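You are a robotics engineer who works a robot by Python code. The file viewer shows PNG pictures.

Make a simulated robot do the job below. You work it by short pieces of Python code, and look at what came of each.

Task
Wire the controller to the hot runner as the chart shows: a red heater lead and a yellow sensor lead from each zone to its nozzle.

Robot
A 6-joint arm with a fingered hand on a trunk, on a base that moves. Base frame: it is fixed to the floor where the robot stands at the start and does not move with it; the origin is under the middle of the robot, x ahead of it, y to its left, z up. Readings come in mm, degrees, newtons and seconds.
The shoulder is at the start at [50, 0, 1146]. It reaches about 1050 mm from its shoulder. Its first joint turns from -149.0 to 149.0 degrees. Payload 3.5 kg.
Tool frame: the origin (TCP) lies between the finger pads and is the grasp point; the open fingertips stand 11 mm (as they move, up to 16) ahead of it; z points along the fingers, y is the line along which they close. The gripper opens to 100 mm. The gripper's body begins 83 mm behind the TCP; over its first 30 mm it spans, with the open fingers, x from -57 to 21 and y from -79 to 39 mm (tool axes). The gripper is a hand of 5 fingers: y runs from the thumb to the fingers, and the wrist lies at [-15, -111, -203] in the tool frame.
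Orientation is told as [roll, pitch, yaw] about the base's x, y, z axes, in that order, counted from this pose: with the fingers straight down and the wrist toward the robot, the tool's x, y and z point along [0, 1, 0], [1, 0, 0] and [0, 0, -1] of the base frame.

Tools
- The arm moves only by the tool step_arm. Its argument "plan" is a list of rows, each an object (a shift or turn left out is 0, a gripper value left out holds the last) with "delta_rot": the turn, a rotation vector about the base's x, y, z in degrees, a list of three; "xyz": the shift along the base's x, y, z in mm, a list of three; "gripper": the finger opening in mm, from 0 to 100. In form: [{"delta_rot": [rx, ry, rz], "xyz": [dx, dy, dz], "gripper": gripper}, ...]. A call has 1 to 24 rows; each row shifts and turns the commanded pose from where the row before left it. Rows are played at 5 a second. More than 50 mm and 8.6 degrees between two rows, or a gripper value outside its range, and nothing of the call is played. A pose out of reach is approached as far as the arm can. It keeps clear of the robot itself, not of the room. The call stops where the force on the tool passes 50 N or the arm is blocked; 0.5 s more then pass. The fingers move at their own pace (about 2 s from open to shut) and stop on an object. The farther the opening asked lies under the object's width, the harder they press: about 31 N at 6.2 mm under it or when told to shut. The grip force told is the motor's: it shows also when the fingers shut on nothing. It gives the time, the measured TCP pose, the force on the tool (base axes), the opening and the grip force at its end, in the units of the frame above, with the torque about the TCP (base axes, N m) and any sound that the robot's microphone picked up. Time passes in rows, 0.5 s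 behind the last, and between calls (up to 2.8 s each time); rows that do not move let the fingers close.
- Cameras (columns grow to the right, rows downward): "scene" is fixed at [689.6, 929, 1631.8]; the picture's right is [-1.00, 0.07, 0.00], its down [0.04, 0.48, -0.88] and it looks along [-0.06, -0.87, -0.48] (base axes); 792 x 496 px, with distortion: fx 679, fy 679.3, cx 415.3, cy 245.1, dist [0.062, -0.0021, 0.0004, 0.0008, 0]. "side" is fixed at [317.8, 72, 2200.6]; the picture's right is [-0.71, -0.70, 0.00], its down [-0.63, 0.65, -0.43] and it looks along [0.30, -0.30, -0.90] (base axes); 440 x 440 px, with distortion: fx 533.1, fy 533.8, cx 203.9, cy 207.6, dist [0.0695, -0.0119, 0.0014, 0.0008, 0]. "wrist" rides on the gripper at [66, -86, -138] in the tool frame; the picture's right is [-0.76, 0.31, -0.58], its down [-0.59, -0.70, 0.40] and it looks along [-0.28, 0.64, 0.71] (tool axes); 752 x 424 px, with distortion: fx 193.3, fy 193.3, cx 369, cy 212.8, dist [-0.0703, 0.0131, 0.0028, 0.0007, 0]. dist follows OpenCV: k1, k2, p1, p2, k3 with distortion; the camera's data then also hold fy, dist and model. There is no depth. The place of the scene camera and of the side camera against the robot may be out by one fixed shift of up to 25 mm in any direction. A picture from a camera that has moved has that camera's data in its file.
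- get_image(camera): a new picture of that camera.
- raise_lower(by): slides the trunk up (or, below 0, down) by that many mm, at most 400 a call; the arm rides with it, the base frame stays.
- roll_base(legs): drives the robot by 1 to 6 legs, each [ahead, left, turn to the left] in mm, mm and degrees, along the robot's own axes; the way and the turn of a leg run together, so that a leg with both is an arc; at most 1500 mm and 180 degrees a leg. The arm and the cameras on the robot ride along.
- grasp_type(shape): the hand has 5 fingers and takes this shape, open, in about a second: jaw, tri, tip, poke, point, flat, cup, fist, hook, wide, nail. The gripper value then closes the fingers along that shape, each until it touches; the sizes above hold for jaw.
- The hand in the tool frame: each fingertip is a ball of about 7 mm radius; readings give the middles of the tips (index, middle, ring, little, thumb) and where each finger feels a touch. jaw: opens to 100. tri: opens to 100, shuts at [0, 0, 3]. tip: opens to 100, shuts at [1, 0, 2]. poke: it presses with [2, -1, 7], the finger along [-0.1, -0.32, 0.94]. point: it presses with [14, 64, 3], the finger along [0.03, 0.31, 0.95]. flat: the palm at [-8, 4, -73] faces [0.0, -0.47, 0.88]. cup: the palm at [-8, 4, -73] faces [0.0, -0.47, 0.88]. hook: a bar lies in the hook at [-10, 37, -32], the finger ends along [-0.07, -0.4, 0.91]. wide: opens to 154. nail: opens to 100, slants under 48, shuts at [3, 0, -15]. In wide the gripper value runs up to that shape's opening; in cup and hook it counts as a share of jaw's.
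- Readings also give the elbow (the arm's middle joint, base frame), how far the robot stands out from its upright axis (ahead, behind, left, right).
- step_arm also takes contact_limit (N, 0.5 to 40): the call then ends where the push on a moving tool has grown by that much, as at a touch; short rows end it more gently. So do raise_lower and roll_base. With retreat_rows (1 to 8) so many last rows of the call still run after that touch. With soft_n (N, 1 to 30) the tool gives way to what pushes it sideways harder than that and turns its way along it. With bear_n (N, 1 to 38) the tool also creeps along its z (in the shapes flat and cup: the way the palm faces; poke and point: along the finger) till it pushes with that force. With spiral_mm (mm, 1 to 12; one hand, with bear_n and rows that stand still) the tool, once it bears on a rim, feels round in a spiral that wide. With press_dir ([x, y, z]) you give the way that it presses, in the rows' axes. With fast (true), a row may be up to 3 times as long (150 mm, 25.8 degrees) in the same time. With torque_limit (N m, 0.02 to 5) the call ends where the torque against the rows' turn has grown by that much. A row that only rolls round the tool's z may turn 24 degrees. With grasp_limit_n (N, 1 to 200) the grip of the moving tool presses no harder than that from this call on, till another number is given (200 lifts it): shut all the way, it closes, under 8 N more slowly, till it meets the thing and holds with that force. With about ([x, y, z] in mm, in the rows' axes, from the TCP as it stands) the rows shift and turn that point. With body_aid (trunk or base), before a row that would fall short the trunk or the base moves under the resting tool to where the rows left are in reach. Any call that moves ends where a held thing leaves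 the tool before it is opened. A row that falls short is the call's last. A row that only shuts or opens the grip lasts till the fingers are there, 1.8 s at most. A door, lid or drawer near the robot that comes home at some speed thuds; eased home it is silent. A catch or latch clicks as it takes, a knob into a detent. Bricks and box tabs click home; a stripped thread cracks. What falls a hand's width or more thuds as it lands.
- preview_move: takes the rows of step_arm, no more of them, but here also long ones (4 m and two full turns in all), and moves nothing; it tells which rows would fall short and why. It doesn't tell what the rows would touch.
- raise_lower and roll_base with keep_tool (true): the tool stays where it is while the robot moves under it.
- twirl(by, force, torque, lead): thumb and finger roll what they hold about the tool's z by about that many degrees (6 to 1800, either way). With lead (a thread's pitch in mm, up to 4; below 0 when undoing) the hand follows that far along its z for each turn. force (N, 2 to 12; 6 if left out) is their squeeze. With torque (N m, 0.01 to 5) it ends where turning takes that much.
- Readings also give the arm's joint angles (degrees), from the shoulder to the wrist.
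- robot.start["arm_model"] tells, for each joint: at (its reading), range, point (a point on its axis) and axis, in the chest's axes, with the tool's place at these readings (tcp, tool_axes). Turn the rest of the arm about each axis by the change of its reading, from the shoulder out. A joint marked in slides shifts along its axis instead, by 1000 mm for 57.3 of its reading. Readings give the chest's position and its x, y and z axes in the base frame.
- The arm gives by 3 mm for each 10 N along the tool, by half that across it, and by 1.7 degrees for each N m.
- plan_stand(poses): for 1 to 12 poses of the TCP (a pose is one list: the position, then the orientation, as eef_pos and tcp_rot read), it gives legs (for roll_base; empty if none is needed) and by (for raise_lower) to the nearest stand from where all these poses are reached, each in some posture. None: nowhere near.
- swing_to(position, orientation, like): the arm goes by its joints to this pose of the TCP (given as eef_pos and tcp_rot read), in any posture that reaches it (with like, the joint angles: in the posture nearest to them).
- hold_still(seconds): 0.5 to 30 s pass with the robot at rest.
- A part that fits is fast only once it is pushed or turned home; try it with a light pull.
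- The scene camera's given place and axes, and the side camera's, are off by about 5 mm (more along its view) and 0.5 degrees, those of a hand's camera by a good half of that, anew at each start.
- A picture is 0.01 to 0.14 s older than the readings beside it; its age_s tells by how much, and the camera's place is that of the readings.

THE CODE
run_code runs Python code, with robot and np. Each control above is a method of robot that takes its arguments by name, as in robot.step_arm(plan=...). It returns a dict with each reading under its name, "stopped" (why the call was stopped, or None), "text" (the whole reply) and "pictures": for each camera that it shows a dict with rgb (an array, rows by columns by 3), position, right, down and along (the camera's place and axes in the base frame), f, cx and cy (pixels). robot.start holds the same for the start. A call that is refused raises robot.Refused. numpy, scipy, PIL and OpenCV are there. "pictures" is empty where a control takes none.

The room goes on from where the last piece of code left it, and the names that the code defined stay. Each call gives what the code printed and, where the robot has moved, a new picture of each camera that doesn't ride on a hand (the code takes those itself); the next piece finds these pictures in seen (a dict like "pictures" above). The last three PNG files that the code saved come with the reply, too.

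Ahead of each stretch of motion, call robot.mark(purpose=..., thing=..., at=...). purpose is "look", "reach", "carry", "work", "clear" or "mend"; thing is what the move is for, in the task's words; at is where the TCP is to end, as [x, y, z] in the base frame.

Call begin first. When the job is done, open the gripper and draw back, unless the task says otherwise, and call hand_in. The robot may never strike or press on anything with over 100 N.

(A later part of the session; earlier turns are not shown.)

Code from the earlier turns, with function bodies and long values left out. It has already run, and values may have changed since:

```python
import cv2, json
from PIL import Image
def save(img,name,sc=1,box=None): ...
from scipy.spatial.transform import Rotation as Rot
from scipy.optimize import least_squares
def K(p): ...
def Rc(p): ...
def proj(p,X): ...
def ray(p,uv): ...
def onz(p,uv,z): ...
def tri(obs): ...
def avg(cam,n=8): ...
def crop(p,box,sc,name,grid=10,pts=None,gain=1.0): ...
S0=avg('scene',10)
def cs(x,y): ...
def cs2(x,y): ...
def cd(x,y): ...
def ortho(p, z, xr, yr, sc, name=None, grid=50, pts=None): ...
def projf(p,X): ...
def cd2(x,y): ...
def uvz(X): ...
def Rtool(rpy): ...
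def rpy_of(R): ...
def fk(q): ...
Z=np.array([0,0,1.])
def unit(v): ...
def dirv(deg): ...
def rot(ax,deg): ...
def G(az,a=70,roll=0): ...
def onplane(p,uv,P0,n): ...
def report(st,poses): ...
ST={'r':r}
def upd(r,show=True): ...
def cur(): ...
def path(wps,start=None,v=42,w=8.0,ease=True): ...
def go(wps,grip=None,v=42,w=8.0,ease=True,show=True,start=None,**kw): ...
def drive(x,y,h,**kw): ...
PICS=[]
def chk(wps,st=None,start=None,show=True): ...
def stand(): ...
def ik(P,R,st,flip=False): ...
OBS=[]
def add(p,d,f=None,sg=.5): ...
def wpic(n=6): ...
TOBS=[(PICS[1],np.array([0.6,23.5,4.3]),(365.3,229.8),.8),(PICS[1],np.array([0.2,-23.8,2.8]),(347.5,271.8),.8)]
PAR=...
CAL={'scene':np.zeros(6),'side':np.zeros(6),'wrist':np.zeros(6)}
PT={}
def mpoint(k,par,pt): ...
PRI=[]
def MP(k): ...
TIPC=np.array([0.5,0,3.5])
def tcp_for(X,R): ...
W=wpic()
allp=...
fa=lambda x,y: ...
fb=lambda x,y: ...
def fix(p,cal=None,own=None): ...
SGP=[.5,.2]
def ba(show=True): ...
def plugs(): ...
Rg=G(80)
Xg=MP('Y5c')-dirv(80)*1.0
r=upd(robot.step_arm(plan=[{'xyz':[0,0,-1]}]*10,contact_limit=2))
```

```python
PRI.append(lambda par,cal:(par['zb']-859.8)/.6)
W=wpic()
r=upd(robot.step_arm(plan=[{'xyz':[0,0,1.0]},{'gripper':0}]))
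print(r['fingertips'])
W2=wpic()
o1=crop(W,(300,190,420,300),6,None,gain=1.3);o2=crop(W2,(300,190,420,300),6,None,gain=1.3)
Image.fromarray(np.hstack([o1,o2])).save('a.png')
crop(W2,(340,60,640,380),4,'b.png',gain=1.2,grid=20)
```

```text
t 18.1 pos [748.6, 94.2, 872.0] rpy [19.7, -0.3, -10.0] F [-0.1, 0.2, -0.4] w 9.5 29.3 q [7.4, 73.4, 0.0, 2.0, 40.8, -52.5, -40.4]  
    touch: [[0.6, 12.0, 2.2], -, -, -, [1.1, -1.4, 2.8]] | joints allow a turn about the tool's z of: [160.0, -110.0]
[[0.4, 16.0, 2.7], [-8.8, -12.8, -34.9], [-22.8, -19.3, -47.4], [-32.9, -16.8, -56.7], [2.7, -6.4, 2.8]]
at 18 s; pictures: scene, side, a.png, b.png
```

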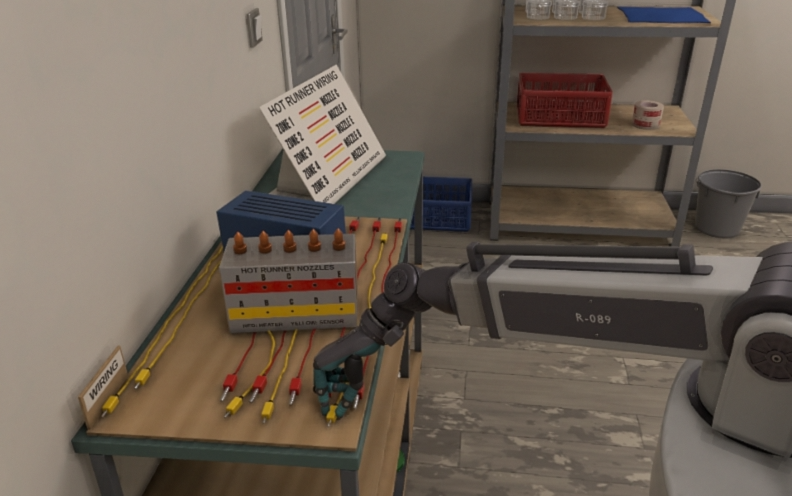

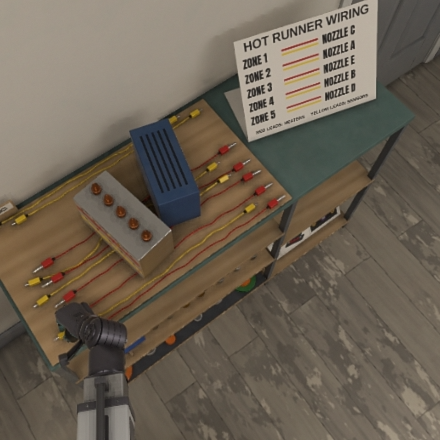

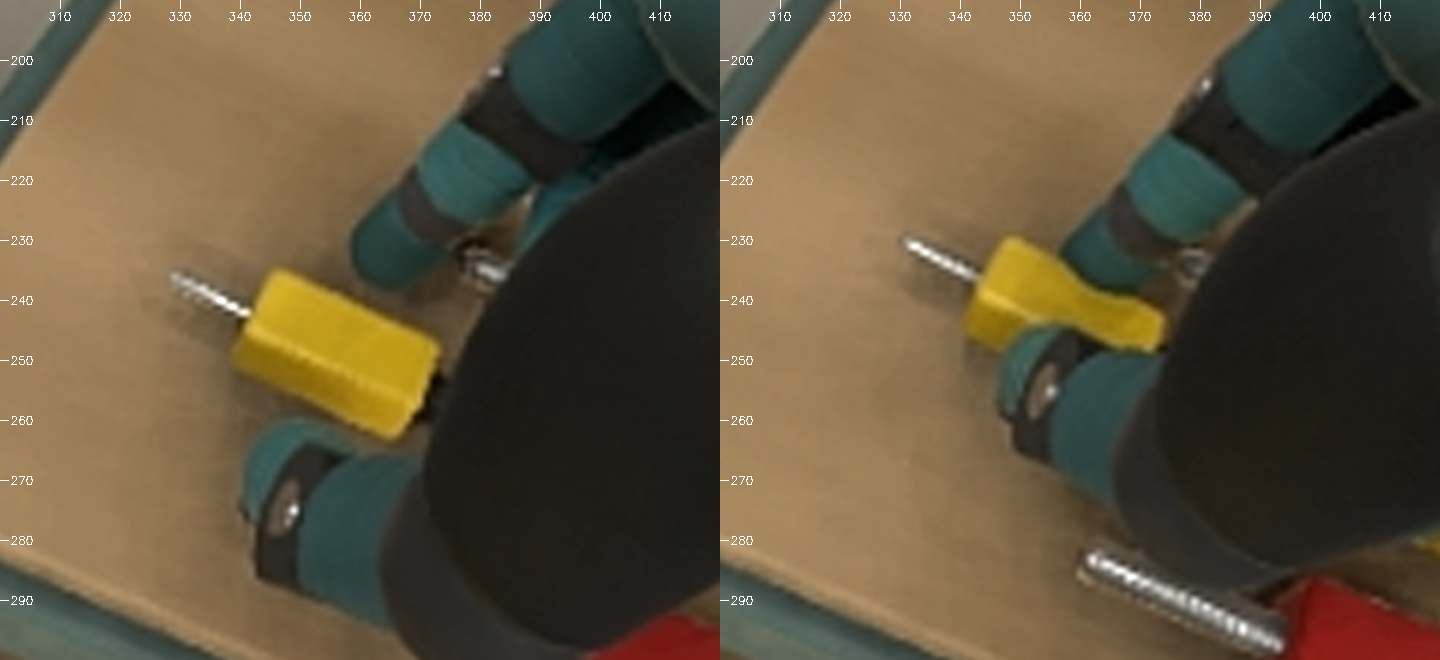

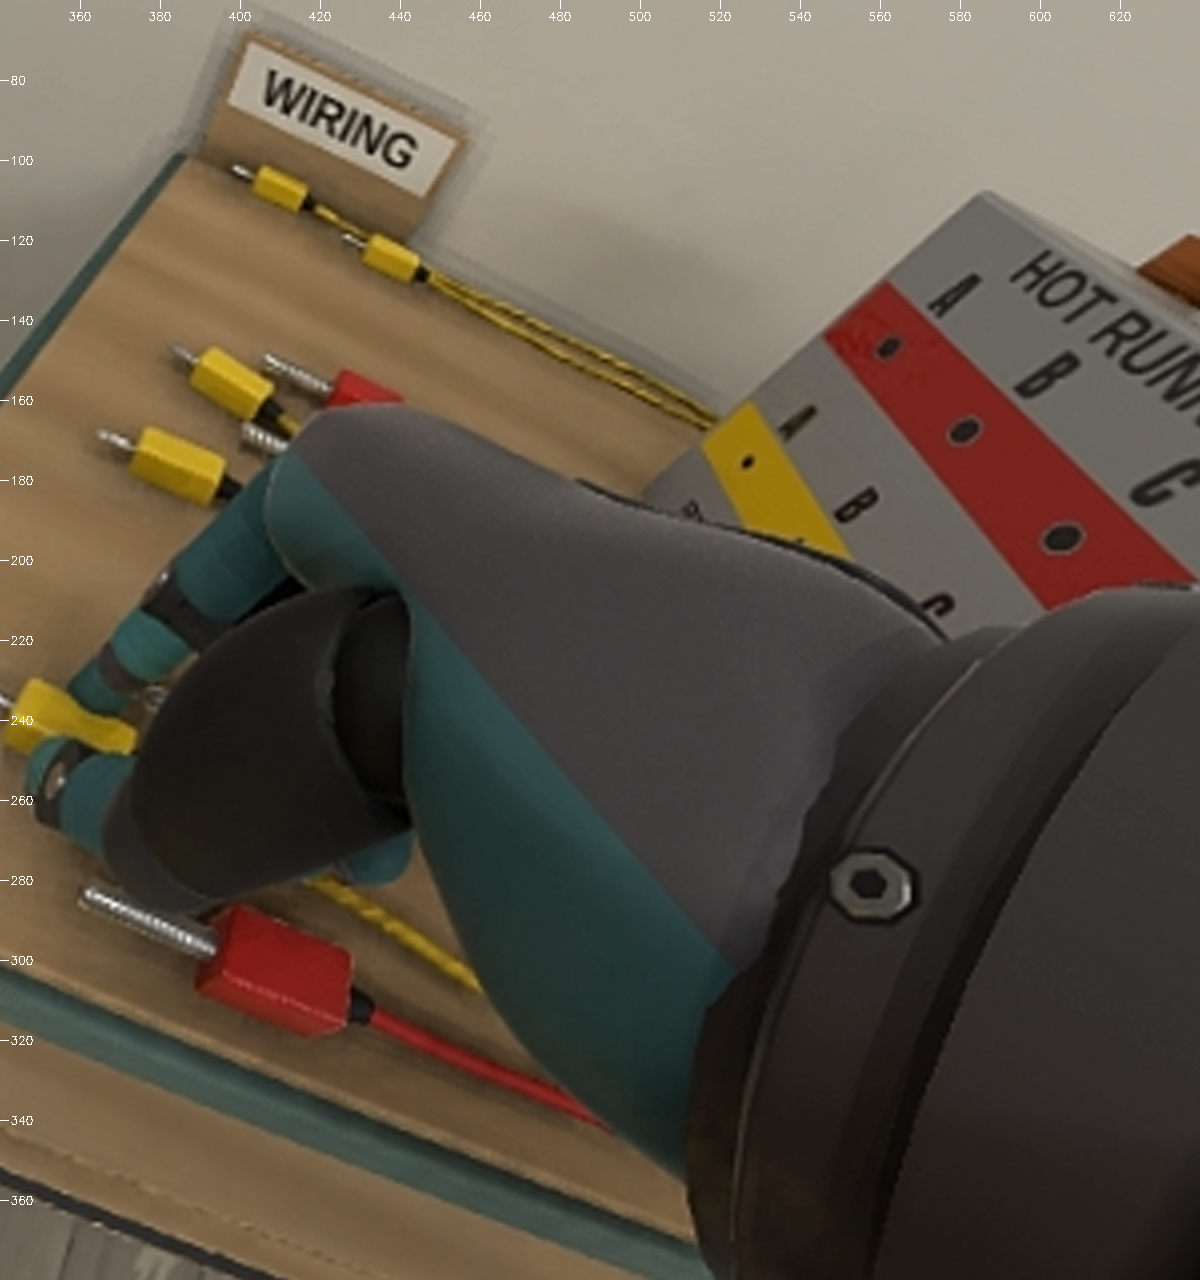

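```python
fb=lambda x,y:(340+x/4,60+y/4)
add(PICS[4],dict(Y1t=(232,169),Y1c=(280,188),Y1b=(311,203),Y2t=(343,237),Y2c=(390,259),Y2b=(423,275),Y3t=(170,348),Y3c=(230,383),Y3b=(270,411),Y4t=(97,433),Y4c=(176,465),Y4b=(228,488),R1t=(262,357),H_tfA=(985,190),H_R0=(889,347),H_R1=(964,431),H_R2=(1062,538),H_Y0=(748,462),brd2=(189,158),R5t=(80,894),R5c=(275,971),R5b=(360,1006)),fb,.5)
fa=lambda x,y:(300+x/6,190+y/6)
add(PICS[3],dict(Y5t=(168,274),Y5c=(337,354),R4t=(466,261)),fa,.5)
add(PICS[3],dict(H_R0=(889,347),H_R1=(964,431),H_R2=(1062,538),R5c=(275,971),Y4c=(176,465),Y1c=(280,188)),fb,1.)
robot.mark(purpose='carry',thing='yellow sensor lead, plug for nozzle E',at=[738,-120,912])
wps=[((750,85,900),G(74)),((765,20,930),G(-20))]
chk(wps+[((738,-90,912),G(-89.7))])
if chk(wps):
    go(wps)
    W=wpic()
    crop(W,(0,0,752,424),2,'a.png',gain=1.3,grid=40)
    print(ST['r']['fingertips'])
```

```text
rows 23 BAD min [ -10.5   73.4  467.2  -42.  -106.2  -40.3] max [  7.2  81.5 710.6  40.8 -36.7 155.4]
rows 14 BAD min [-10.3  73.4 471.4 -41.  -67.  -40.3] max [  7.2  80.4 531.1  40.8 -36.8 109. ]
at 18 s; pictures: none, as the robot has not moved
```

```python
wps=[((756,82,900),G(74)),((782,42,925),G(35)),((783,10,930),G(-25))]
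chk(wps+[((738,-90,912),G(-89.7))])
if chk(wps):
    go(wps)
    W=wpic()
    crop(W,(0,0,752,424),2,'a.png',gain=1.3,grid=40)
    print(ST['r']['fingertips'])
```

```text
rows 23 ok min [ -10.9   73.4  493.2  -42.  -106.2  -40.3] max [  7.1  81.6 710.6  40.8 -37.7 155.4]
rows 15 ok min [-10.7  73.4 493.3 -41.5 -70.9 -40.3] max [  7.1  80.9 561.1  40.8 -37.8 112.9]
t 21.6 pos [784.1, 10.1, 931.7] rpy [20.4, -0.1, -114.9] F [0.1, 0.2, 0.3] w 8.7 31.1 q [-10.5, 81.0, 0.0, 4.5, -41.6, -70.3, 113.0]  
    touch: [[1.2, 13.1, 2.8], -, -, -, [0.4, -0.1, 2.2]] | joints allow a turn about the tool's z of: [80.0, -60.0]
[[0.5, 15.9, 3.4], [-8.8, -15.5, -47.1], [-23.2, -19.3, -54.8], [-31.7, -17.6, -63.7], [1.1, -5.2, 2.4]]
at 22 s; pictures: scene, side, a.png
```

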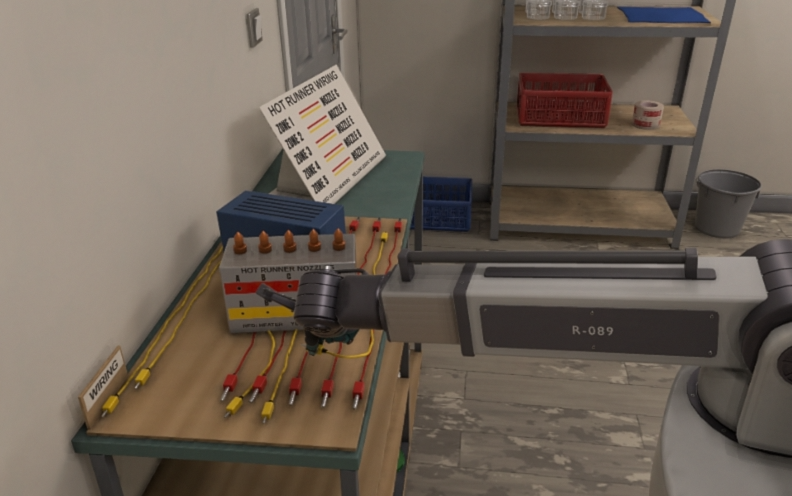

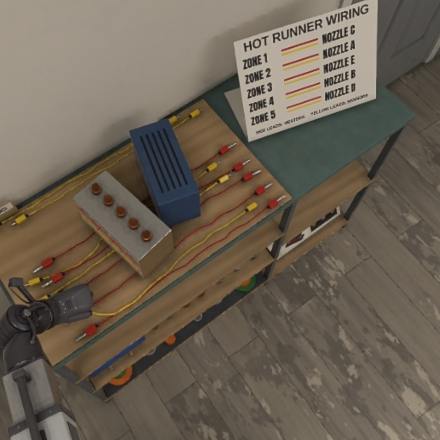

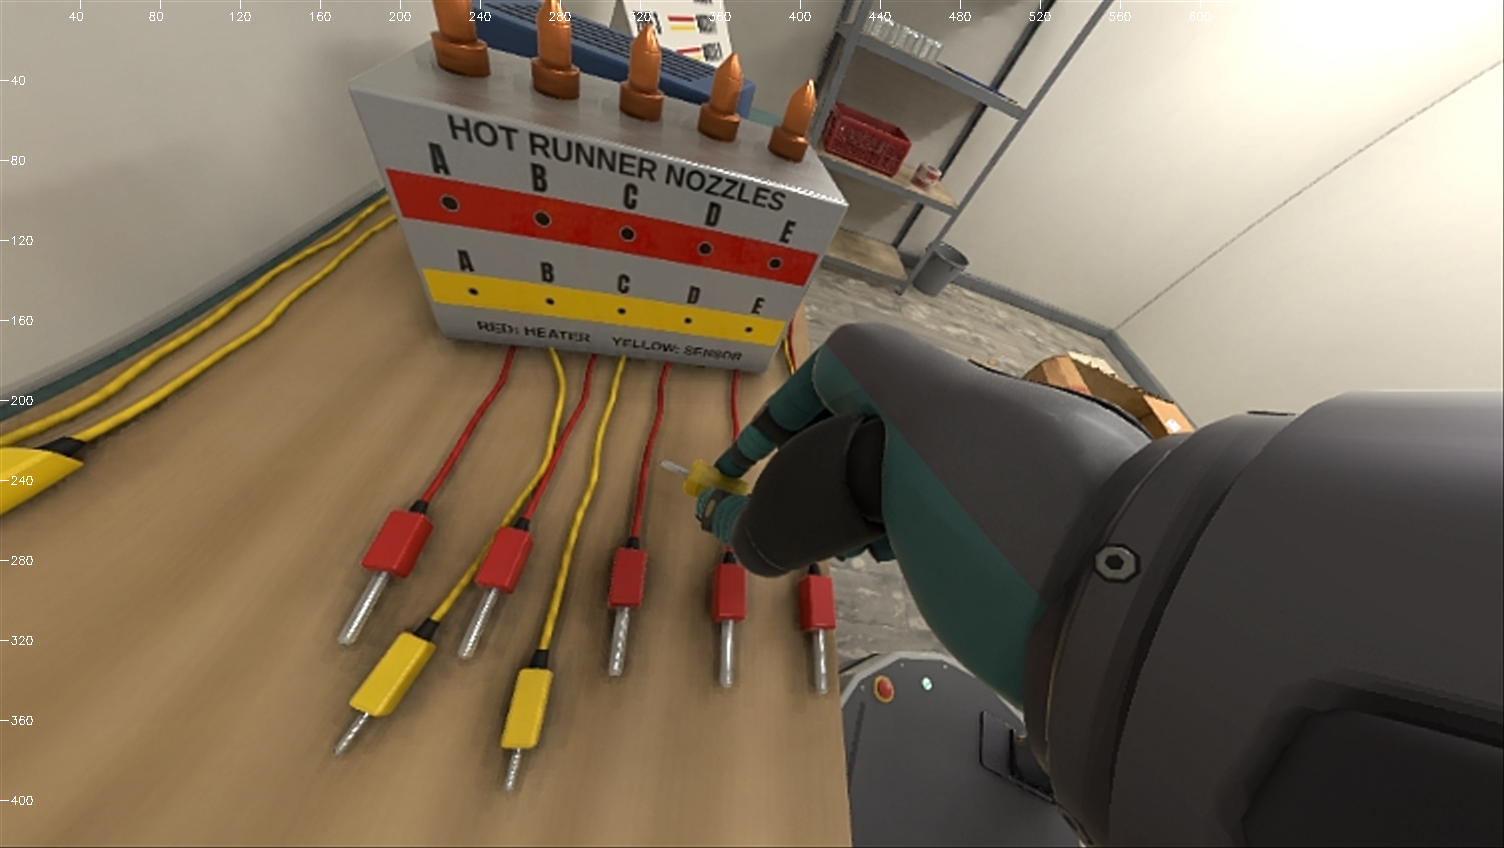

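```python
W=PICS[5]
crop(W,(160,30,440,200),5.2,'a.png',gain=1.3,pts=proj(fix(W),[MP('H_%s%d'%(c,i)) for c in 'RY' for i in range(5)]))
crop(W,(150,220,440,410),5,'b.png',gain=1.3,pts=proj(fix(W),allp))
o1=crop(W,(320,215,390,275),10,None,gain=1.5);o2=crop(PICS[4],(320,215,390,275),10,None,gain=1.5)
Image.fromarray(np.vstack([np.hstack([o1,o2]),crop(W,(215,160,390,200),8,None,gain=1.6)])).save('c.png')
```

```text
at 22 s; pictures: a.png, b.png, c.png
```

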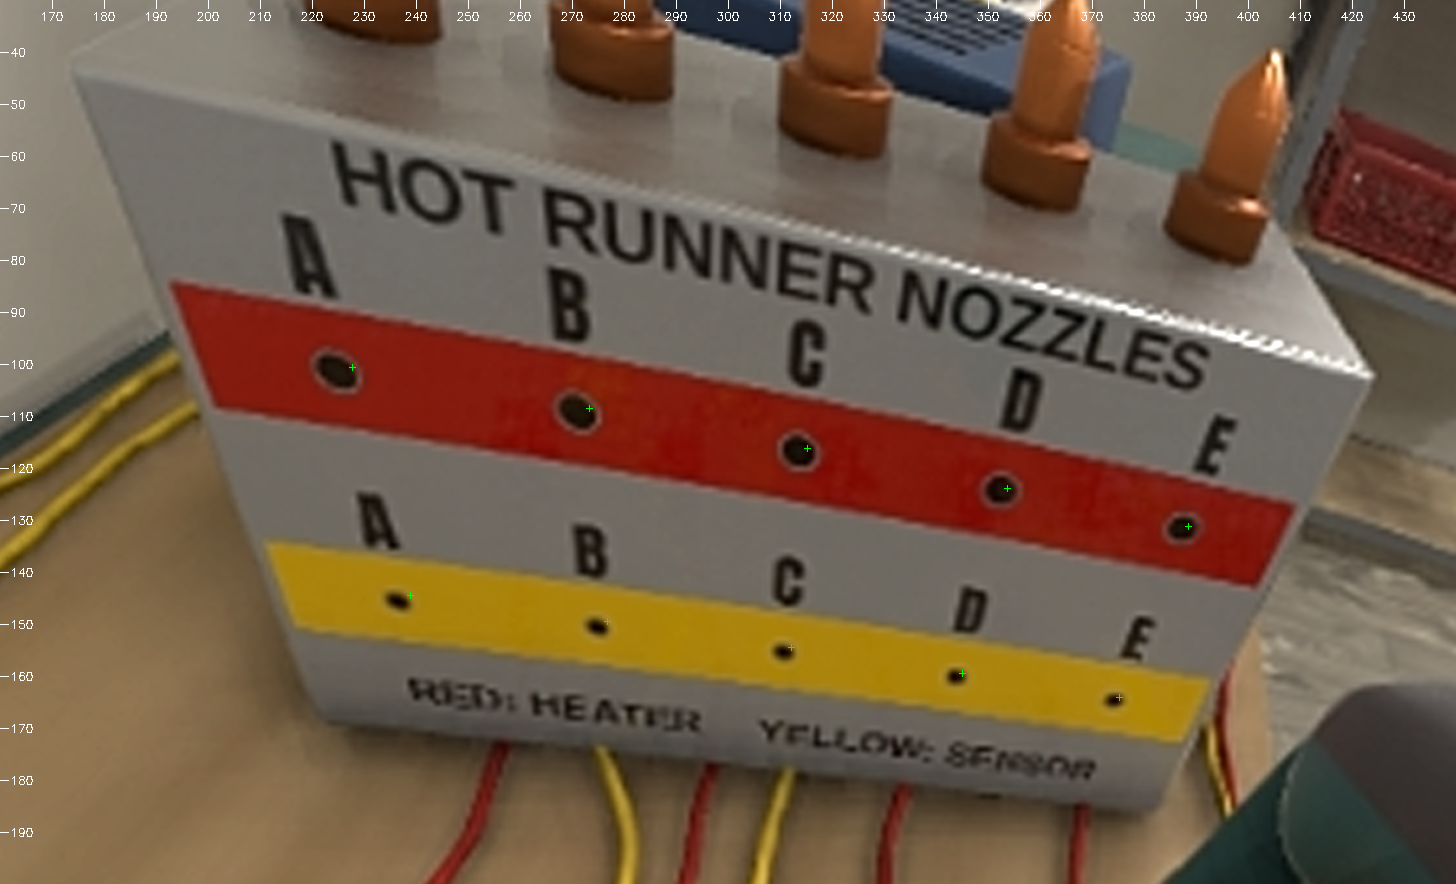

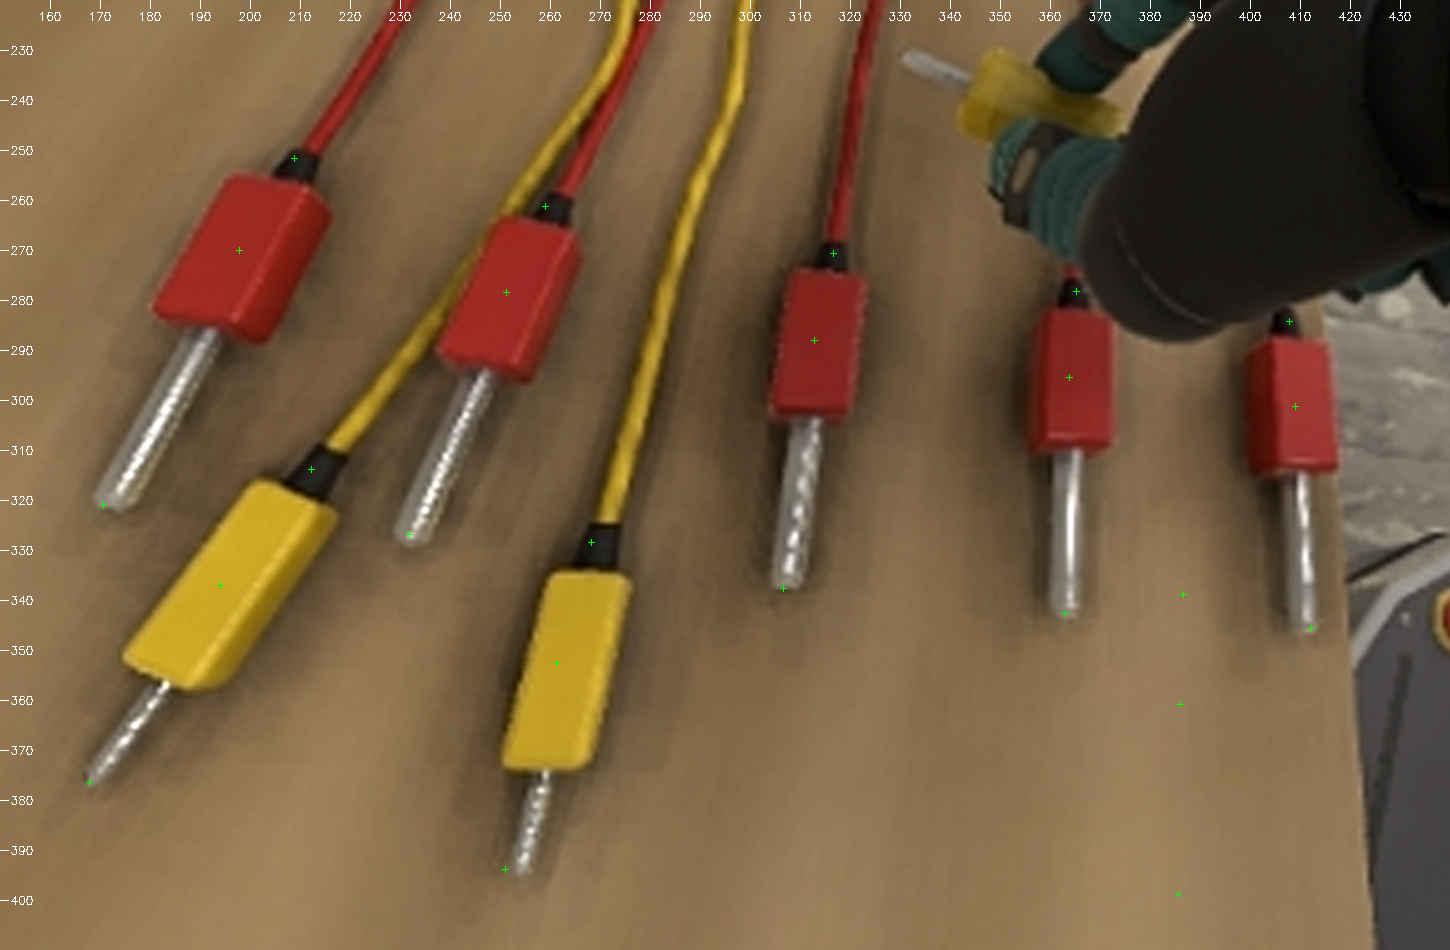

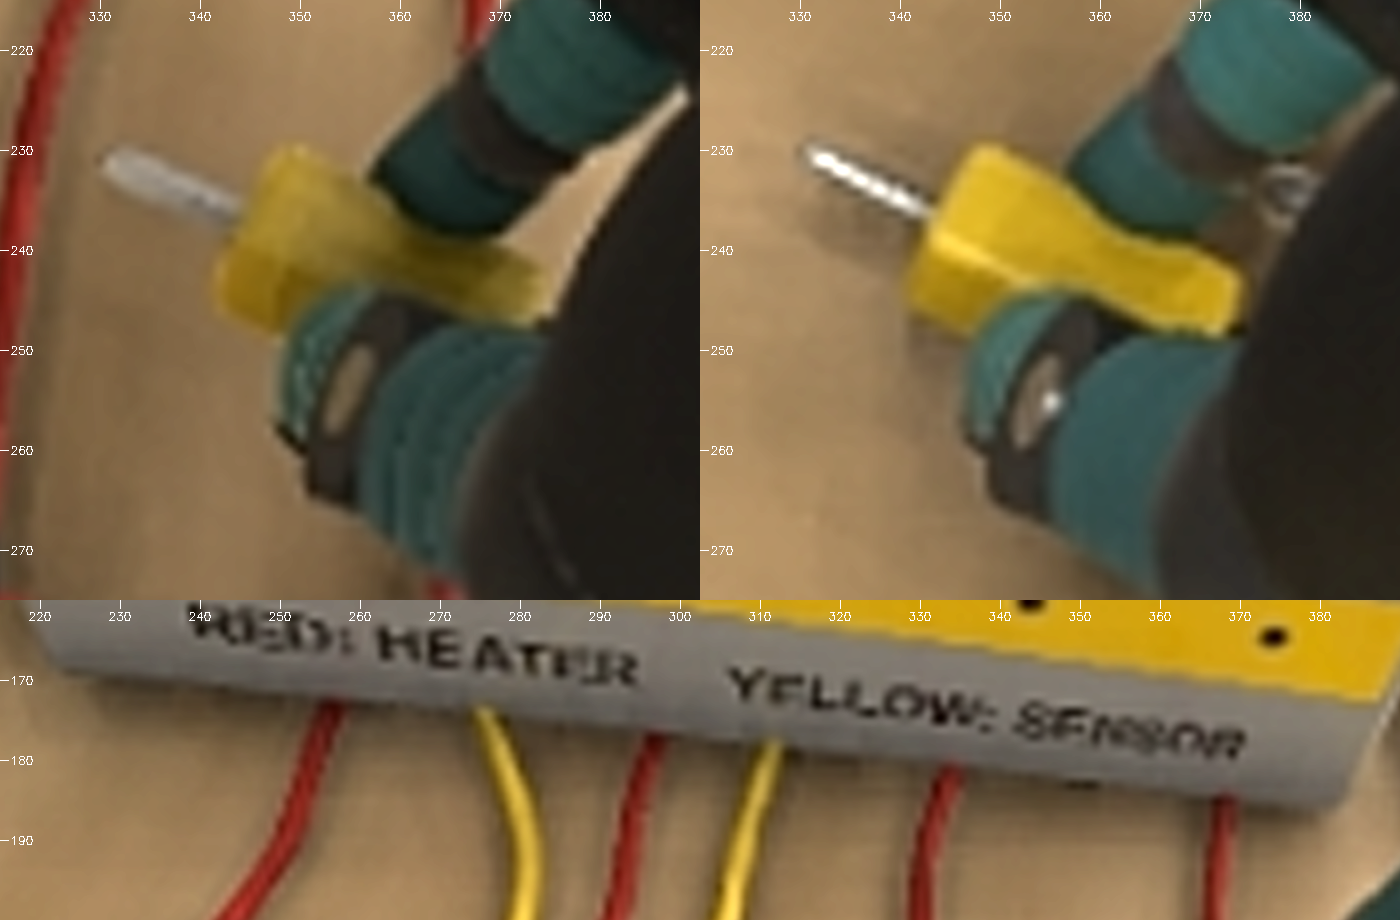

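```python
def hole(p,uv,rad=4.0,thr=None):
    g=p['rgb'].astype(float).max(2);u,v=uv
    for it in range(4):
        x0,y0=int(round(u)),int(round(v));R_=int(rad+3)
        ys,xs=np.mgrid[y0-R_:y0+R_+1,x0-R_:x0+R_+1];pa=g[ys,xs];rr=np.hypot(xs-u,ys-v)
        bg=np.percentile(pa[(rr>rad)&(rr<rad+2)],30);lo=pa[rr<=rad].min()
        w=np.clip((bg*.8+lo*.2-pa)/(bg-lo),0,.65)*(rr<=rad)
        u,v=(w*xs).sum()/w.sum(),(w*ys).sum()/w.sum()
    return np.array([u,v])
fa=lambda x,y:(160+x/5.2,30+y/5.2);fb=lambda x,y:(150+x/5,220+y/5)
W=PICS[5]
for k,v in zip(['H_%s%d'%(c,i) for c in 'RY' for i in range(5)],[(337,372),(578,413),(799,452),(1001,490),(1182,528),(397,600),(597,626),(783,652),(956,677),(1114,700)]):
    h=hole(W,fa(*v),5 if k[2]=='R' else 3.2);OBS.append((W,k,h,.2));print(k,np.round(h-fa(*v),2).tolist(),end=' ')
add(W,dict(H_tfA=(72,72),H_tfE=(1374,374),H_bfA=(322,722),H_bfE=(1160,811)),fa,.9)
add(W,dict(R1c=(242,259),R1t=(107,509),R1b=(297,165),R2c=(510,298),R2t=(409,545),R2b=(552,209),R3c=(818,345),R3t=(785,587),R3b=(832,256),R4c=(1072,379),R4t=(1066,615),R4b=(1072,294),R5c=(1291,405),R5t=(1304,633),R5b=(1286,323),Y3c=(230,585),Y3t=(91,781),Y3b=(315,472),Y4c=(566,670),Y4t=(522,873),Y4b=(598,545)),fb,.7)
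ba();plugs()
for k in PT:
    if k[0]=='c' or k[0]=='b': print(k,MP(k),uvz(MP(k))[0])
for k in ['Y2','Y3','Y4','Y5','R1','R2','R3','R4','R5']: print(k,np.linalg.norm(MP(k+'c')-MP('c'+k+'c')))
print('foot',onz(fix(W),[(350.5,183.2),(231,171)],PAR['zb']))
print([MP(k) for k in('H_Y4','H_Y0','C_Y0','C_Y4')])
```

```text
H_R0 [-0.12, -0.17] H_R1 [-0.16, -0.19] H_R2 [-0.14, -0.17] H_R3 [-0.12, -0.06] H_R4 [0.04, 0.01] H_Y0 [0.1, 0.17] H_Y1 [-0.04, 0.13] H_Y2 [0.01, -0.01] H_Y3 [-0.06, -0.11] H_Y4 [-0.05, 0.0] zb=859.6(0.6) hY=7.3(0.5) hR=8.7(0.6) Hx=834.7(0.8) Hy=-136.4(1.0) Ha=90.5(0.2) Hw=237.8(1.1) Hd=109.5(1.1) Ht=1008.3(0.9) Hb=865.2(1.1) Hs=45.4(0.2) HzR=963.5(0.8) HzY=908.0(0.8) Cx=849.1(1.7) Cy=-419.2(2.3) Ca=-113.6(0.3) Cw=236.3(1.6) Cd=108.8(1.4) Ct=1008.5(1.4) Cb=863.9(2.4) Cs=45.4(1.0) CzR=963.5(2.2) CzY=908.0(2.2)
scene [-10.4, -6.91, 4.72, 0.41, 0.19, 0.15]
side [-9.97, -9.19, 6.37, -0.07, -0.3, -0.07]
wrist [-4.86, 1.16, -0.65, 0.16, 0.05, 0.07]
own [[-1.25, -0.2, -0.08, -0.05, 0.17, 0.05], [0.01, 0.01, 0.0, -0.02, -0.03, 0.06], [0.45, 0.29, -0.07, 0.06, 0.07, 0.3], [0.52, 0.08, 0.09, 0.07, 0.02, -0.12], [0.05, 0.02, 0.07, 0.01, 0.01, -0.12], [-0.23, -0.19, 0.11, -0.09, 0.03, -0.09]]
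rms 0.6102895038517618 [('wrist', 'Y4t', [-0.2, 1.3]), ('wrist', 'R5c', [0.1, -1.8]), ('wrist', 'H_tfA', [-0.7, -2.2])]
Y1 [1112.3   45.7  866.9] az 82.6 tip 28.2 boot 18.4
Y2 [1079.6  -18.8  866.9] az 81.7 tip 28.0 boot 18.6
Y3 [914.1  65.2 866.9] az 66.7 tip 26.7 boot 18.4
Y4 [859.3  80.7 866.9] az 83.5 tip 27.0 boot 18.6
Y5 [749.   96.8 866.9] az 79.9 tip 28.2 boot 18.0
R1 [929.4   9.9 868.3] az 81.4 tip 43.9 boot 19.5
R2 [879.7  17.2 868.3] az 79.1 tip 44.0 boot 18.7
R3 [819.3  27.1 868.3] az 84.3 tip 44.2 boot 18.6
R4 [765.2  35.9 868.3] az 82.8 tip 44.0 boot 18.6
R5 [712.8  44.5 868.3] az 81.4 tip 43.9 boot 19.6
brd1 [716.6 164.7 859.6] [681.3 275.8 859.6]
brd2 [1131.8   96.2  859.6] [1101.9  273.8  859.6]
brd3 [ 593.3 -590.9  859.6] [ 679.  -489.5  859.6]
cR5c [ 619.  -537.6  868.3] [ 695.9 -432.9  868.3]
cY5c [ 655.2 -483.1  866.9] [ 723.  -373.3  866.9]
cR4c [ 671.9 -543.4  868.3] [ 749.  -430.2  868.3]
cR3c [ 726.1 -550.1  868.3] [ 803.6 -428.2  868.3]
brd4 [1011.5 -660.7  859.6] [1102.8 -492.3  859.6]
cR2c [ 768.6 -554.6  868.3] [ 846.2 -426.   868.3]
cR1c [ 835.4 -567.3  868.3] [ 914.2 -427.9  868.3]
cY4c [ 770.5 -498.1  866.9] [ 839.2 -369.9  866.9]
cY3c [ 822.2 -503.1  866.9] [ 891.  -366.6  866.9]
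cY2c [ 987.5 -600.   866.9] [1069.4 -436.2  866.9]
Y2 588.5439541718614
Y3 575.7023831047616
Y4 585.6143842260593
Y5 587.4154618415976
R1 584.7298572191769
R2 582.4889075304131
R3 584.6923150536477
R4 586.7893572685041
R5 589.5981068386806
foot [[ 769.2 -141.3  859.6]
 [ 943.9 -138.3  859.6]]
[array([ 743.9, -137.1,  908. ]), array([ 925.6, -135.6,  908. ]), array([ 765.9, -382.8,  908. ]), array([ 932.4, -455.6,  908. ])]
at 22 s; pictures: none, as the robot has not moved
```

```python
import time
MOUNT=dict(pos=np.mean([p['R'].T@(p['position']-p['P']) for p in PICS],0),M=Rot.from_matrix([Rc(p)@p['R'] for p in PICS]).mean().as_matrix())
def toolcam():
    q=dict(PICS[0]);q.update(position=MOUNT['pos'],R=np.eye(3),P=np.zeros(3),own=None);q['right'],q['down'],q['along']=MOUNT['M'];return fix(q)
def sock(k): return MP(k),dirv(PAR[k[0]+'a'])
TIPL={'Y':28.0,'R':44.0};HALF=14.0
def inhand(col,tip,front,c0,a=70,show=True):
    # plug centre and axis in the tool frame from the pin's tip and the middle of the body's front
    tc=toolcam();e0=np.array([np.sin(np.radians(a)),0,np.cos(np.radians(a))]);up=np.array([e0[2],0,-e0[0]]);ey=np.array([0,1.,0])
    def mk(x): return c0+x[0]*e0+x[1]*ey+x[2]*up,unit(e0+np.tan(np.radians(x[3]))*ey+np.tan(np.radians(x[4]))*up)
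    def res(x):
        c,e=mk(x);uv=projf(tc,np.array([c+e*TIPL[col],c+e*HALF]))
        return np.r_[(uv[0]-tip)/.3,(uv[1]-front)/.5,x[0]/4,x[1]/1.,x[2]/.7,x[3]/3,x[4]/1.5]
    so=least_squares(res,np.zeros(5));c,e=mk(so.x)
    if show: print('fwd,lat,up,yaw,pitch',so.x,'res',so.fun[:4],'c',c,'tip',c+e*TIPL[col])
    return c,e
c0=PICS[4]['R'].T@(np.array([749+5*.985,96.8-5*.17,866.9])-PICS[4]['P']);print(c0)
inhand('Y',(330.3,229.5),(344.5,237.4),c0)
HC,HE=inhand('Y',(330.2,231.0),(345.5,237.5),c0)
def align(R,e,d):
    v=R@e;ax=np.cross(v,d);s_=np.linalg.norm(ax)
    return R if s_<1e-9 else Rot.from_rotvec(ax/s_*np.arctan2(s_,v@d)).as_matrix()@R
def inspose(k,c,e,gap,a=70,roll=0):
    X,n=sock(k);R=align(G(PAR[k[0]+'a']+180,a,roll),e,-n)
    return X+n*gap-R@(c+e*TIPL[k[2]]),R
P,R=inspose('H_Y4',HC,HE,8);print(P,rpy_of(R))
wps=[((752,-60,918),G(-80)),(P,R)]
if chk(wps):
    go(wps)
    W=wpic();S=avg('scene',4);S['cam']='scene'
    X,n=sock('H_Y4');tipw=W['P']+W['R']@(HC+HE*28)
    crop(W,(280,170,420,290),9,'a.png',gain=1.4,pts=proj(fix(W),[X,tipw]))
    crop(W,(0,0,752,424),2,'b.png',gain=1.3,grid=40,pts=proj(fix(W),[MP('H_%s%d'%(c,i)) for c in 'RY' for i in range(5)]))
    crop(S,(280,250,420,380),7,'c.png',gain=1.4,pts=proj(fix(S),[X,tipw]))
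```

```text
[0.8 4.9 5.7]
fwd,lat,up,yaw,pitch [0.4 0.2 0.2 2.9 0.9] res [ 0.7  0.8 -1.2 -1.2] c [1.3 5.2 5.7] tip [27.7  6.6 14.8]
fwd,lat,up,yaw,pitch [-0.2  0.7  0.4 -0.4  0.4] res [ 1.2  0.3 -2.2 -0.2] c [0.7 5.6 5.3] tip [27.   5.4 14.6]
[749.2 -98.7 912.8] [  19.6   -0.  -180. ]
rows 10 ok min [ -11.3   81.   560.4  -42.2 -106.6  113. ] max [ -1.2  81.7 725.5 -33.2 -70.6 155. ]
t 24.1 pos [748.3, -100.5, 912.3] rpy [19.2, 0.0, -179.8] F [0.0, -0.6, -0.4] w 8.7 30.9 q [-0.9, 81.7, 0.0, 14.0, -33.0, -106.4, 154.6]  
    touch: [[0.7, 13.3, 3.7], -, -, -, [1.2, -0.1, 1.6]] | joints allow a turn about the tool's z of: [20.0, -320.0]
at 24 s; pictures: scene, side, a.png, b.png, c.png
```

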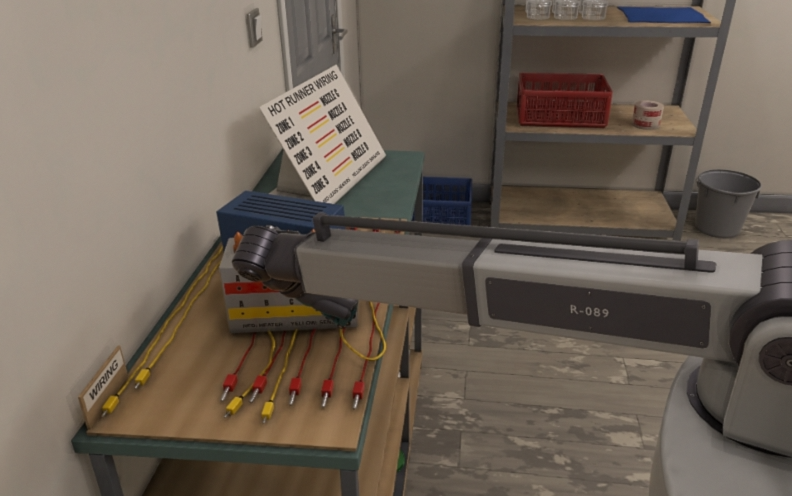

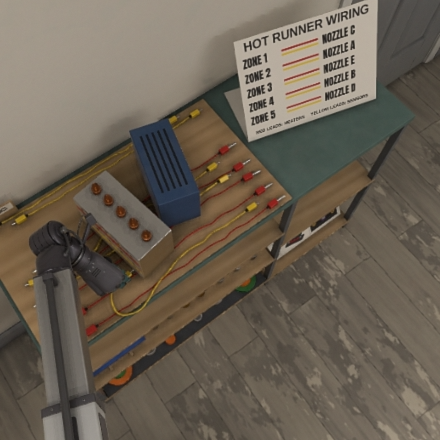

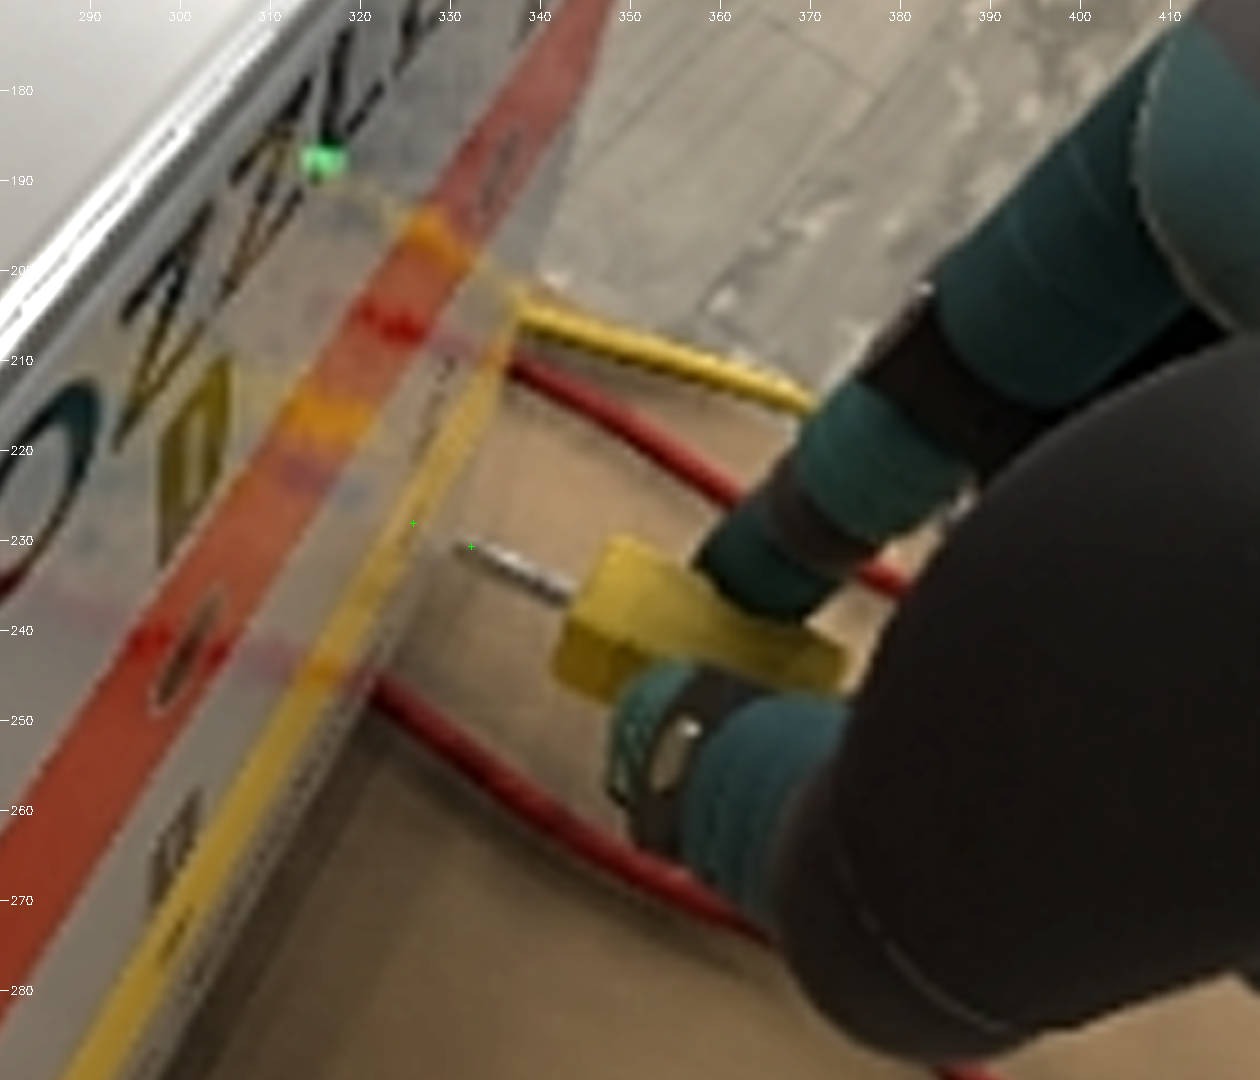

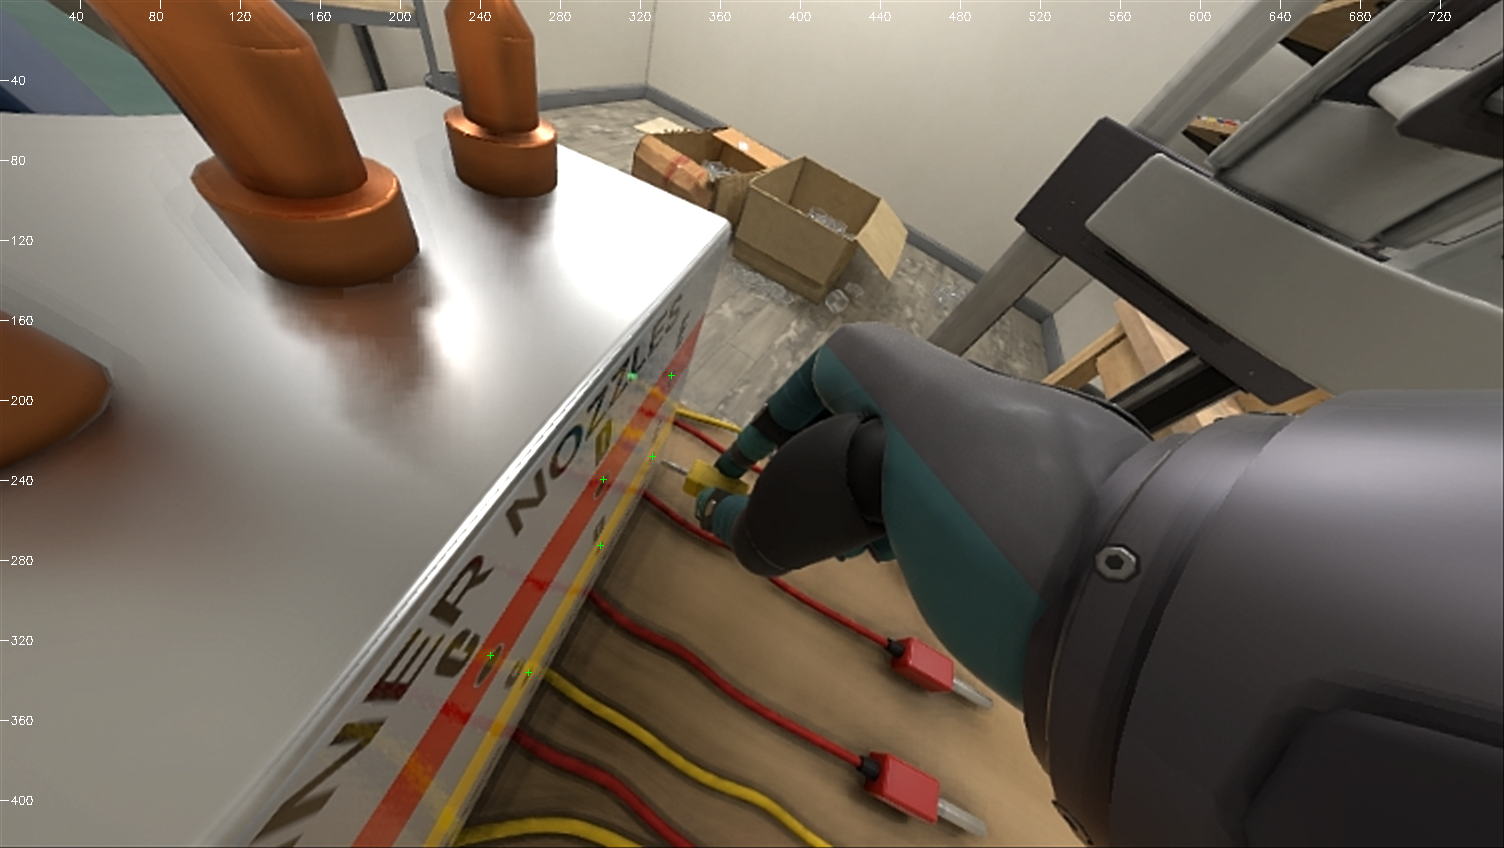

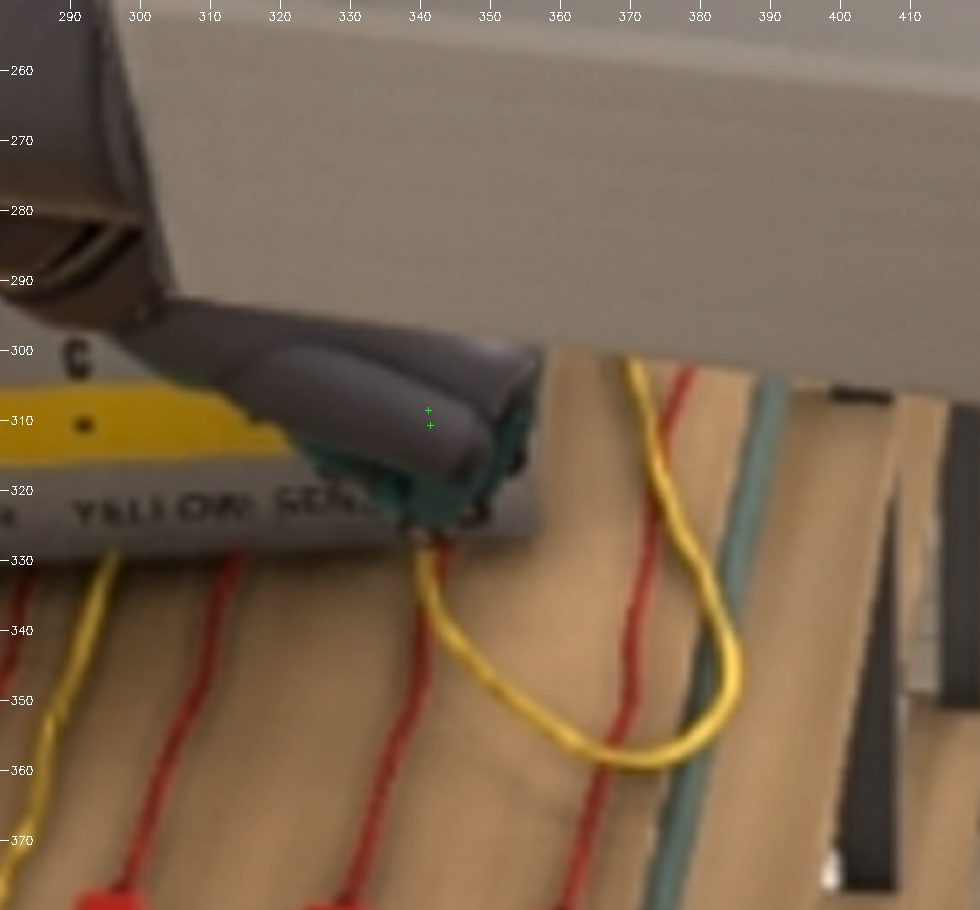

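```python
W=PICS[6]
o1=crop(W,(285,175,355,285),8,None,gain=1.5);o2=crop(W,(210,290,300,400),8,None,gain=1.5)
Image.fromarray(np.hstack([o1,o2])).save('a.png')
def face(p,b,name=None,sc=5,pts=True):
    n=dirv(PAR[b+'a']);t=np.cross(Z,n);o=np.array([PAR[b+'x'],PAR[b+'y'],0])
    ts=np.arange(-125,125,1/sc);zs=np.arange(1015,858,-1/sc);T,ZZ=np.meshgrid(ts,zs)
    X=o+T[...,None]*t+ZZ[...,None]*Z
    uv=projf(fix(p),X.reshape(-1,3)).reshape(T.shape+(2,)).astype(np.float32)
    im=np.clip(cv2.remap(p['rgb'],uv[...,0],uv[...,1],cv2.INTER_CUBIC)*1.4,0,255).astype(np.uint8)
    if pts:
        for c in 'RY':
            for i in range(5): cv2.drawMarker(im,(int(round((125+(i-2)*PAR[b+'s'])*sc)),int(round((1015-PAR[b+'z'+c])*sc))),(0,255,0),cv2.MARKER_CROSS,9,1)
    if name: Image.fromarray(im).save(name)
    return im
face(W,'H','b.png');face(PICS[5],'H','c.png')
print(W['R'].T@(W['position']-W['P']),MOUNT['pos'])
```

```text
[  66.3  -87.  -137.3] [  65.5  -86.3 -138.3]
at 24 s; pictures: a.png, b.png, c.png
```

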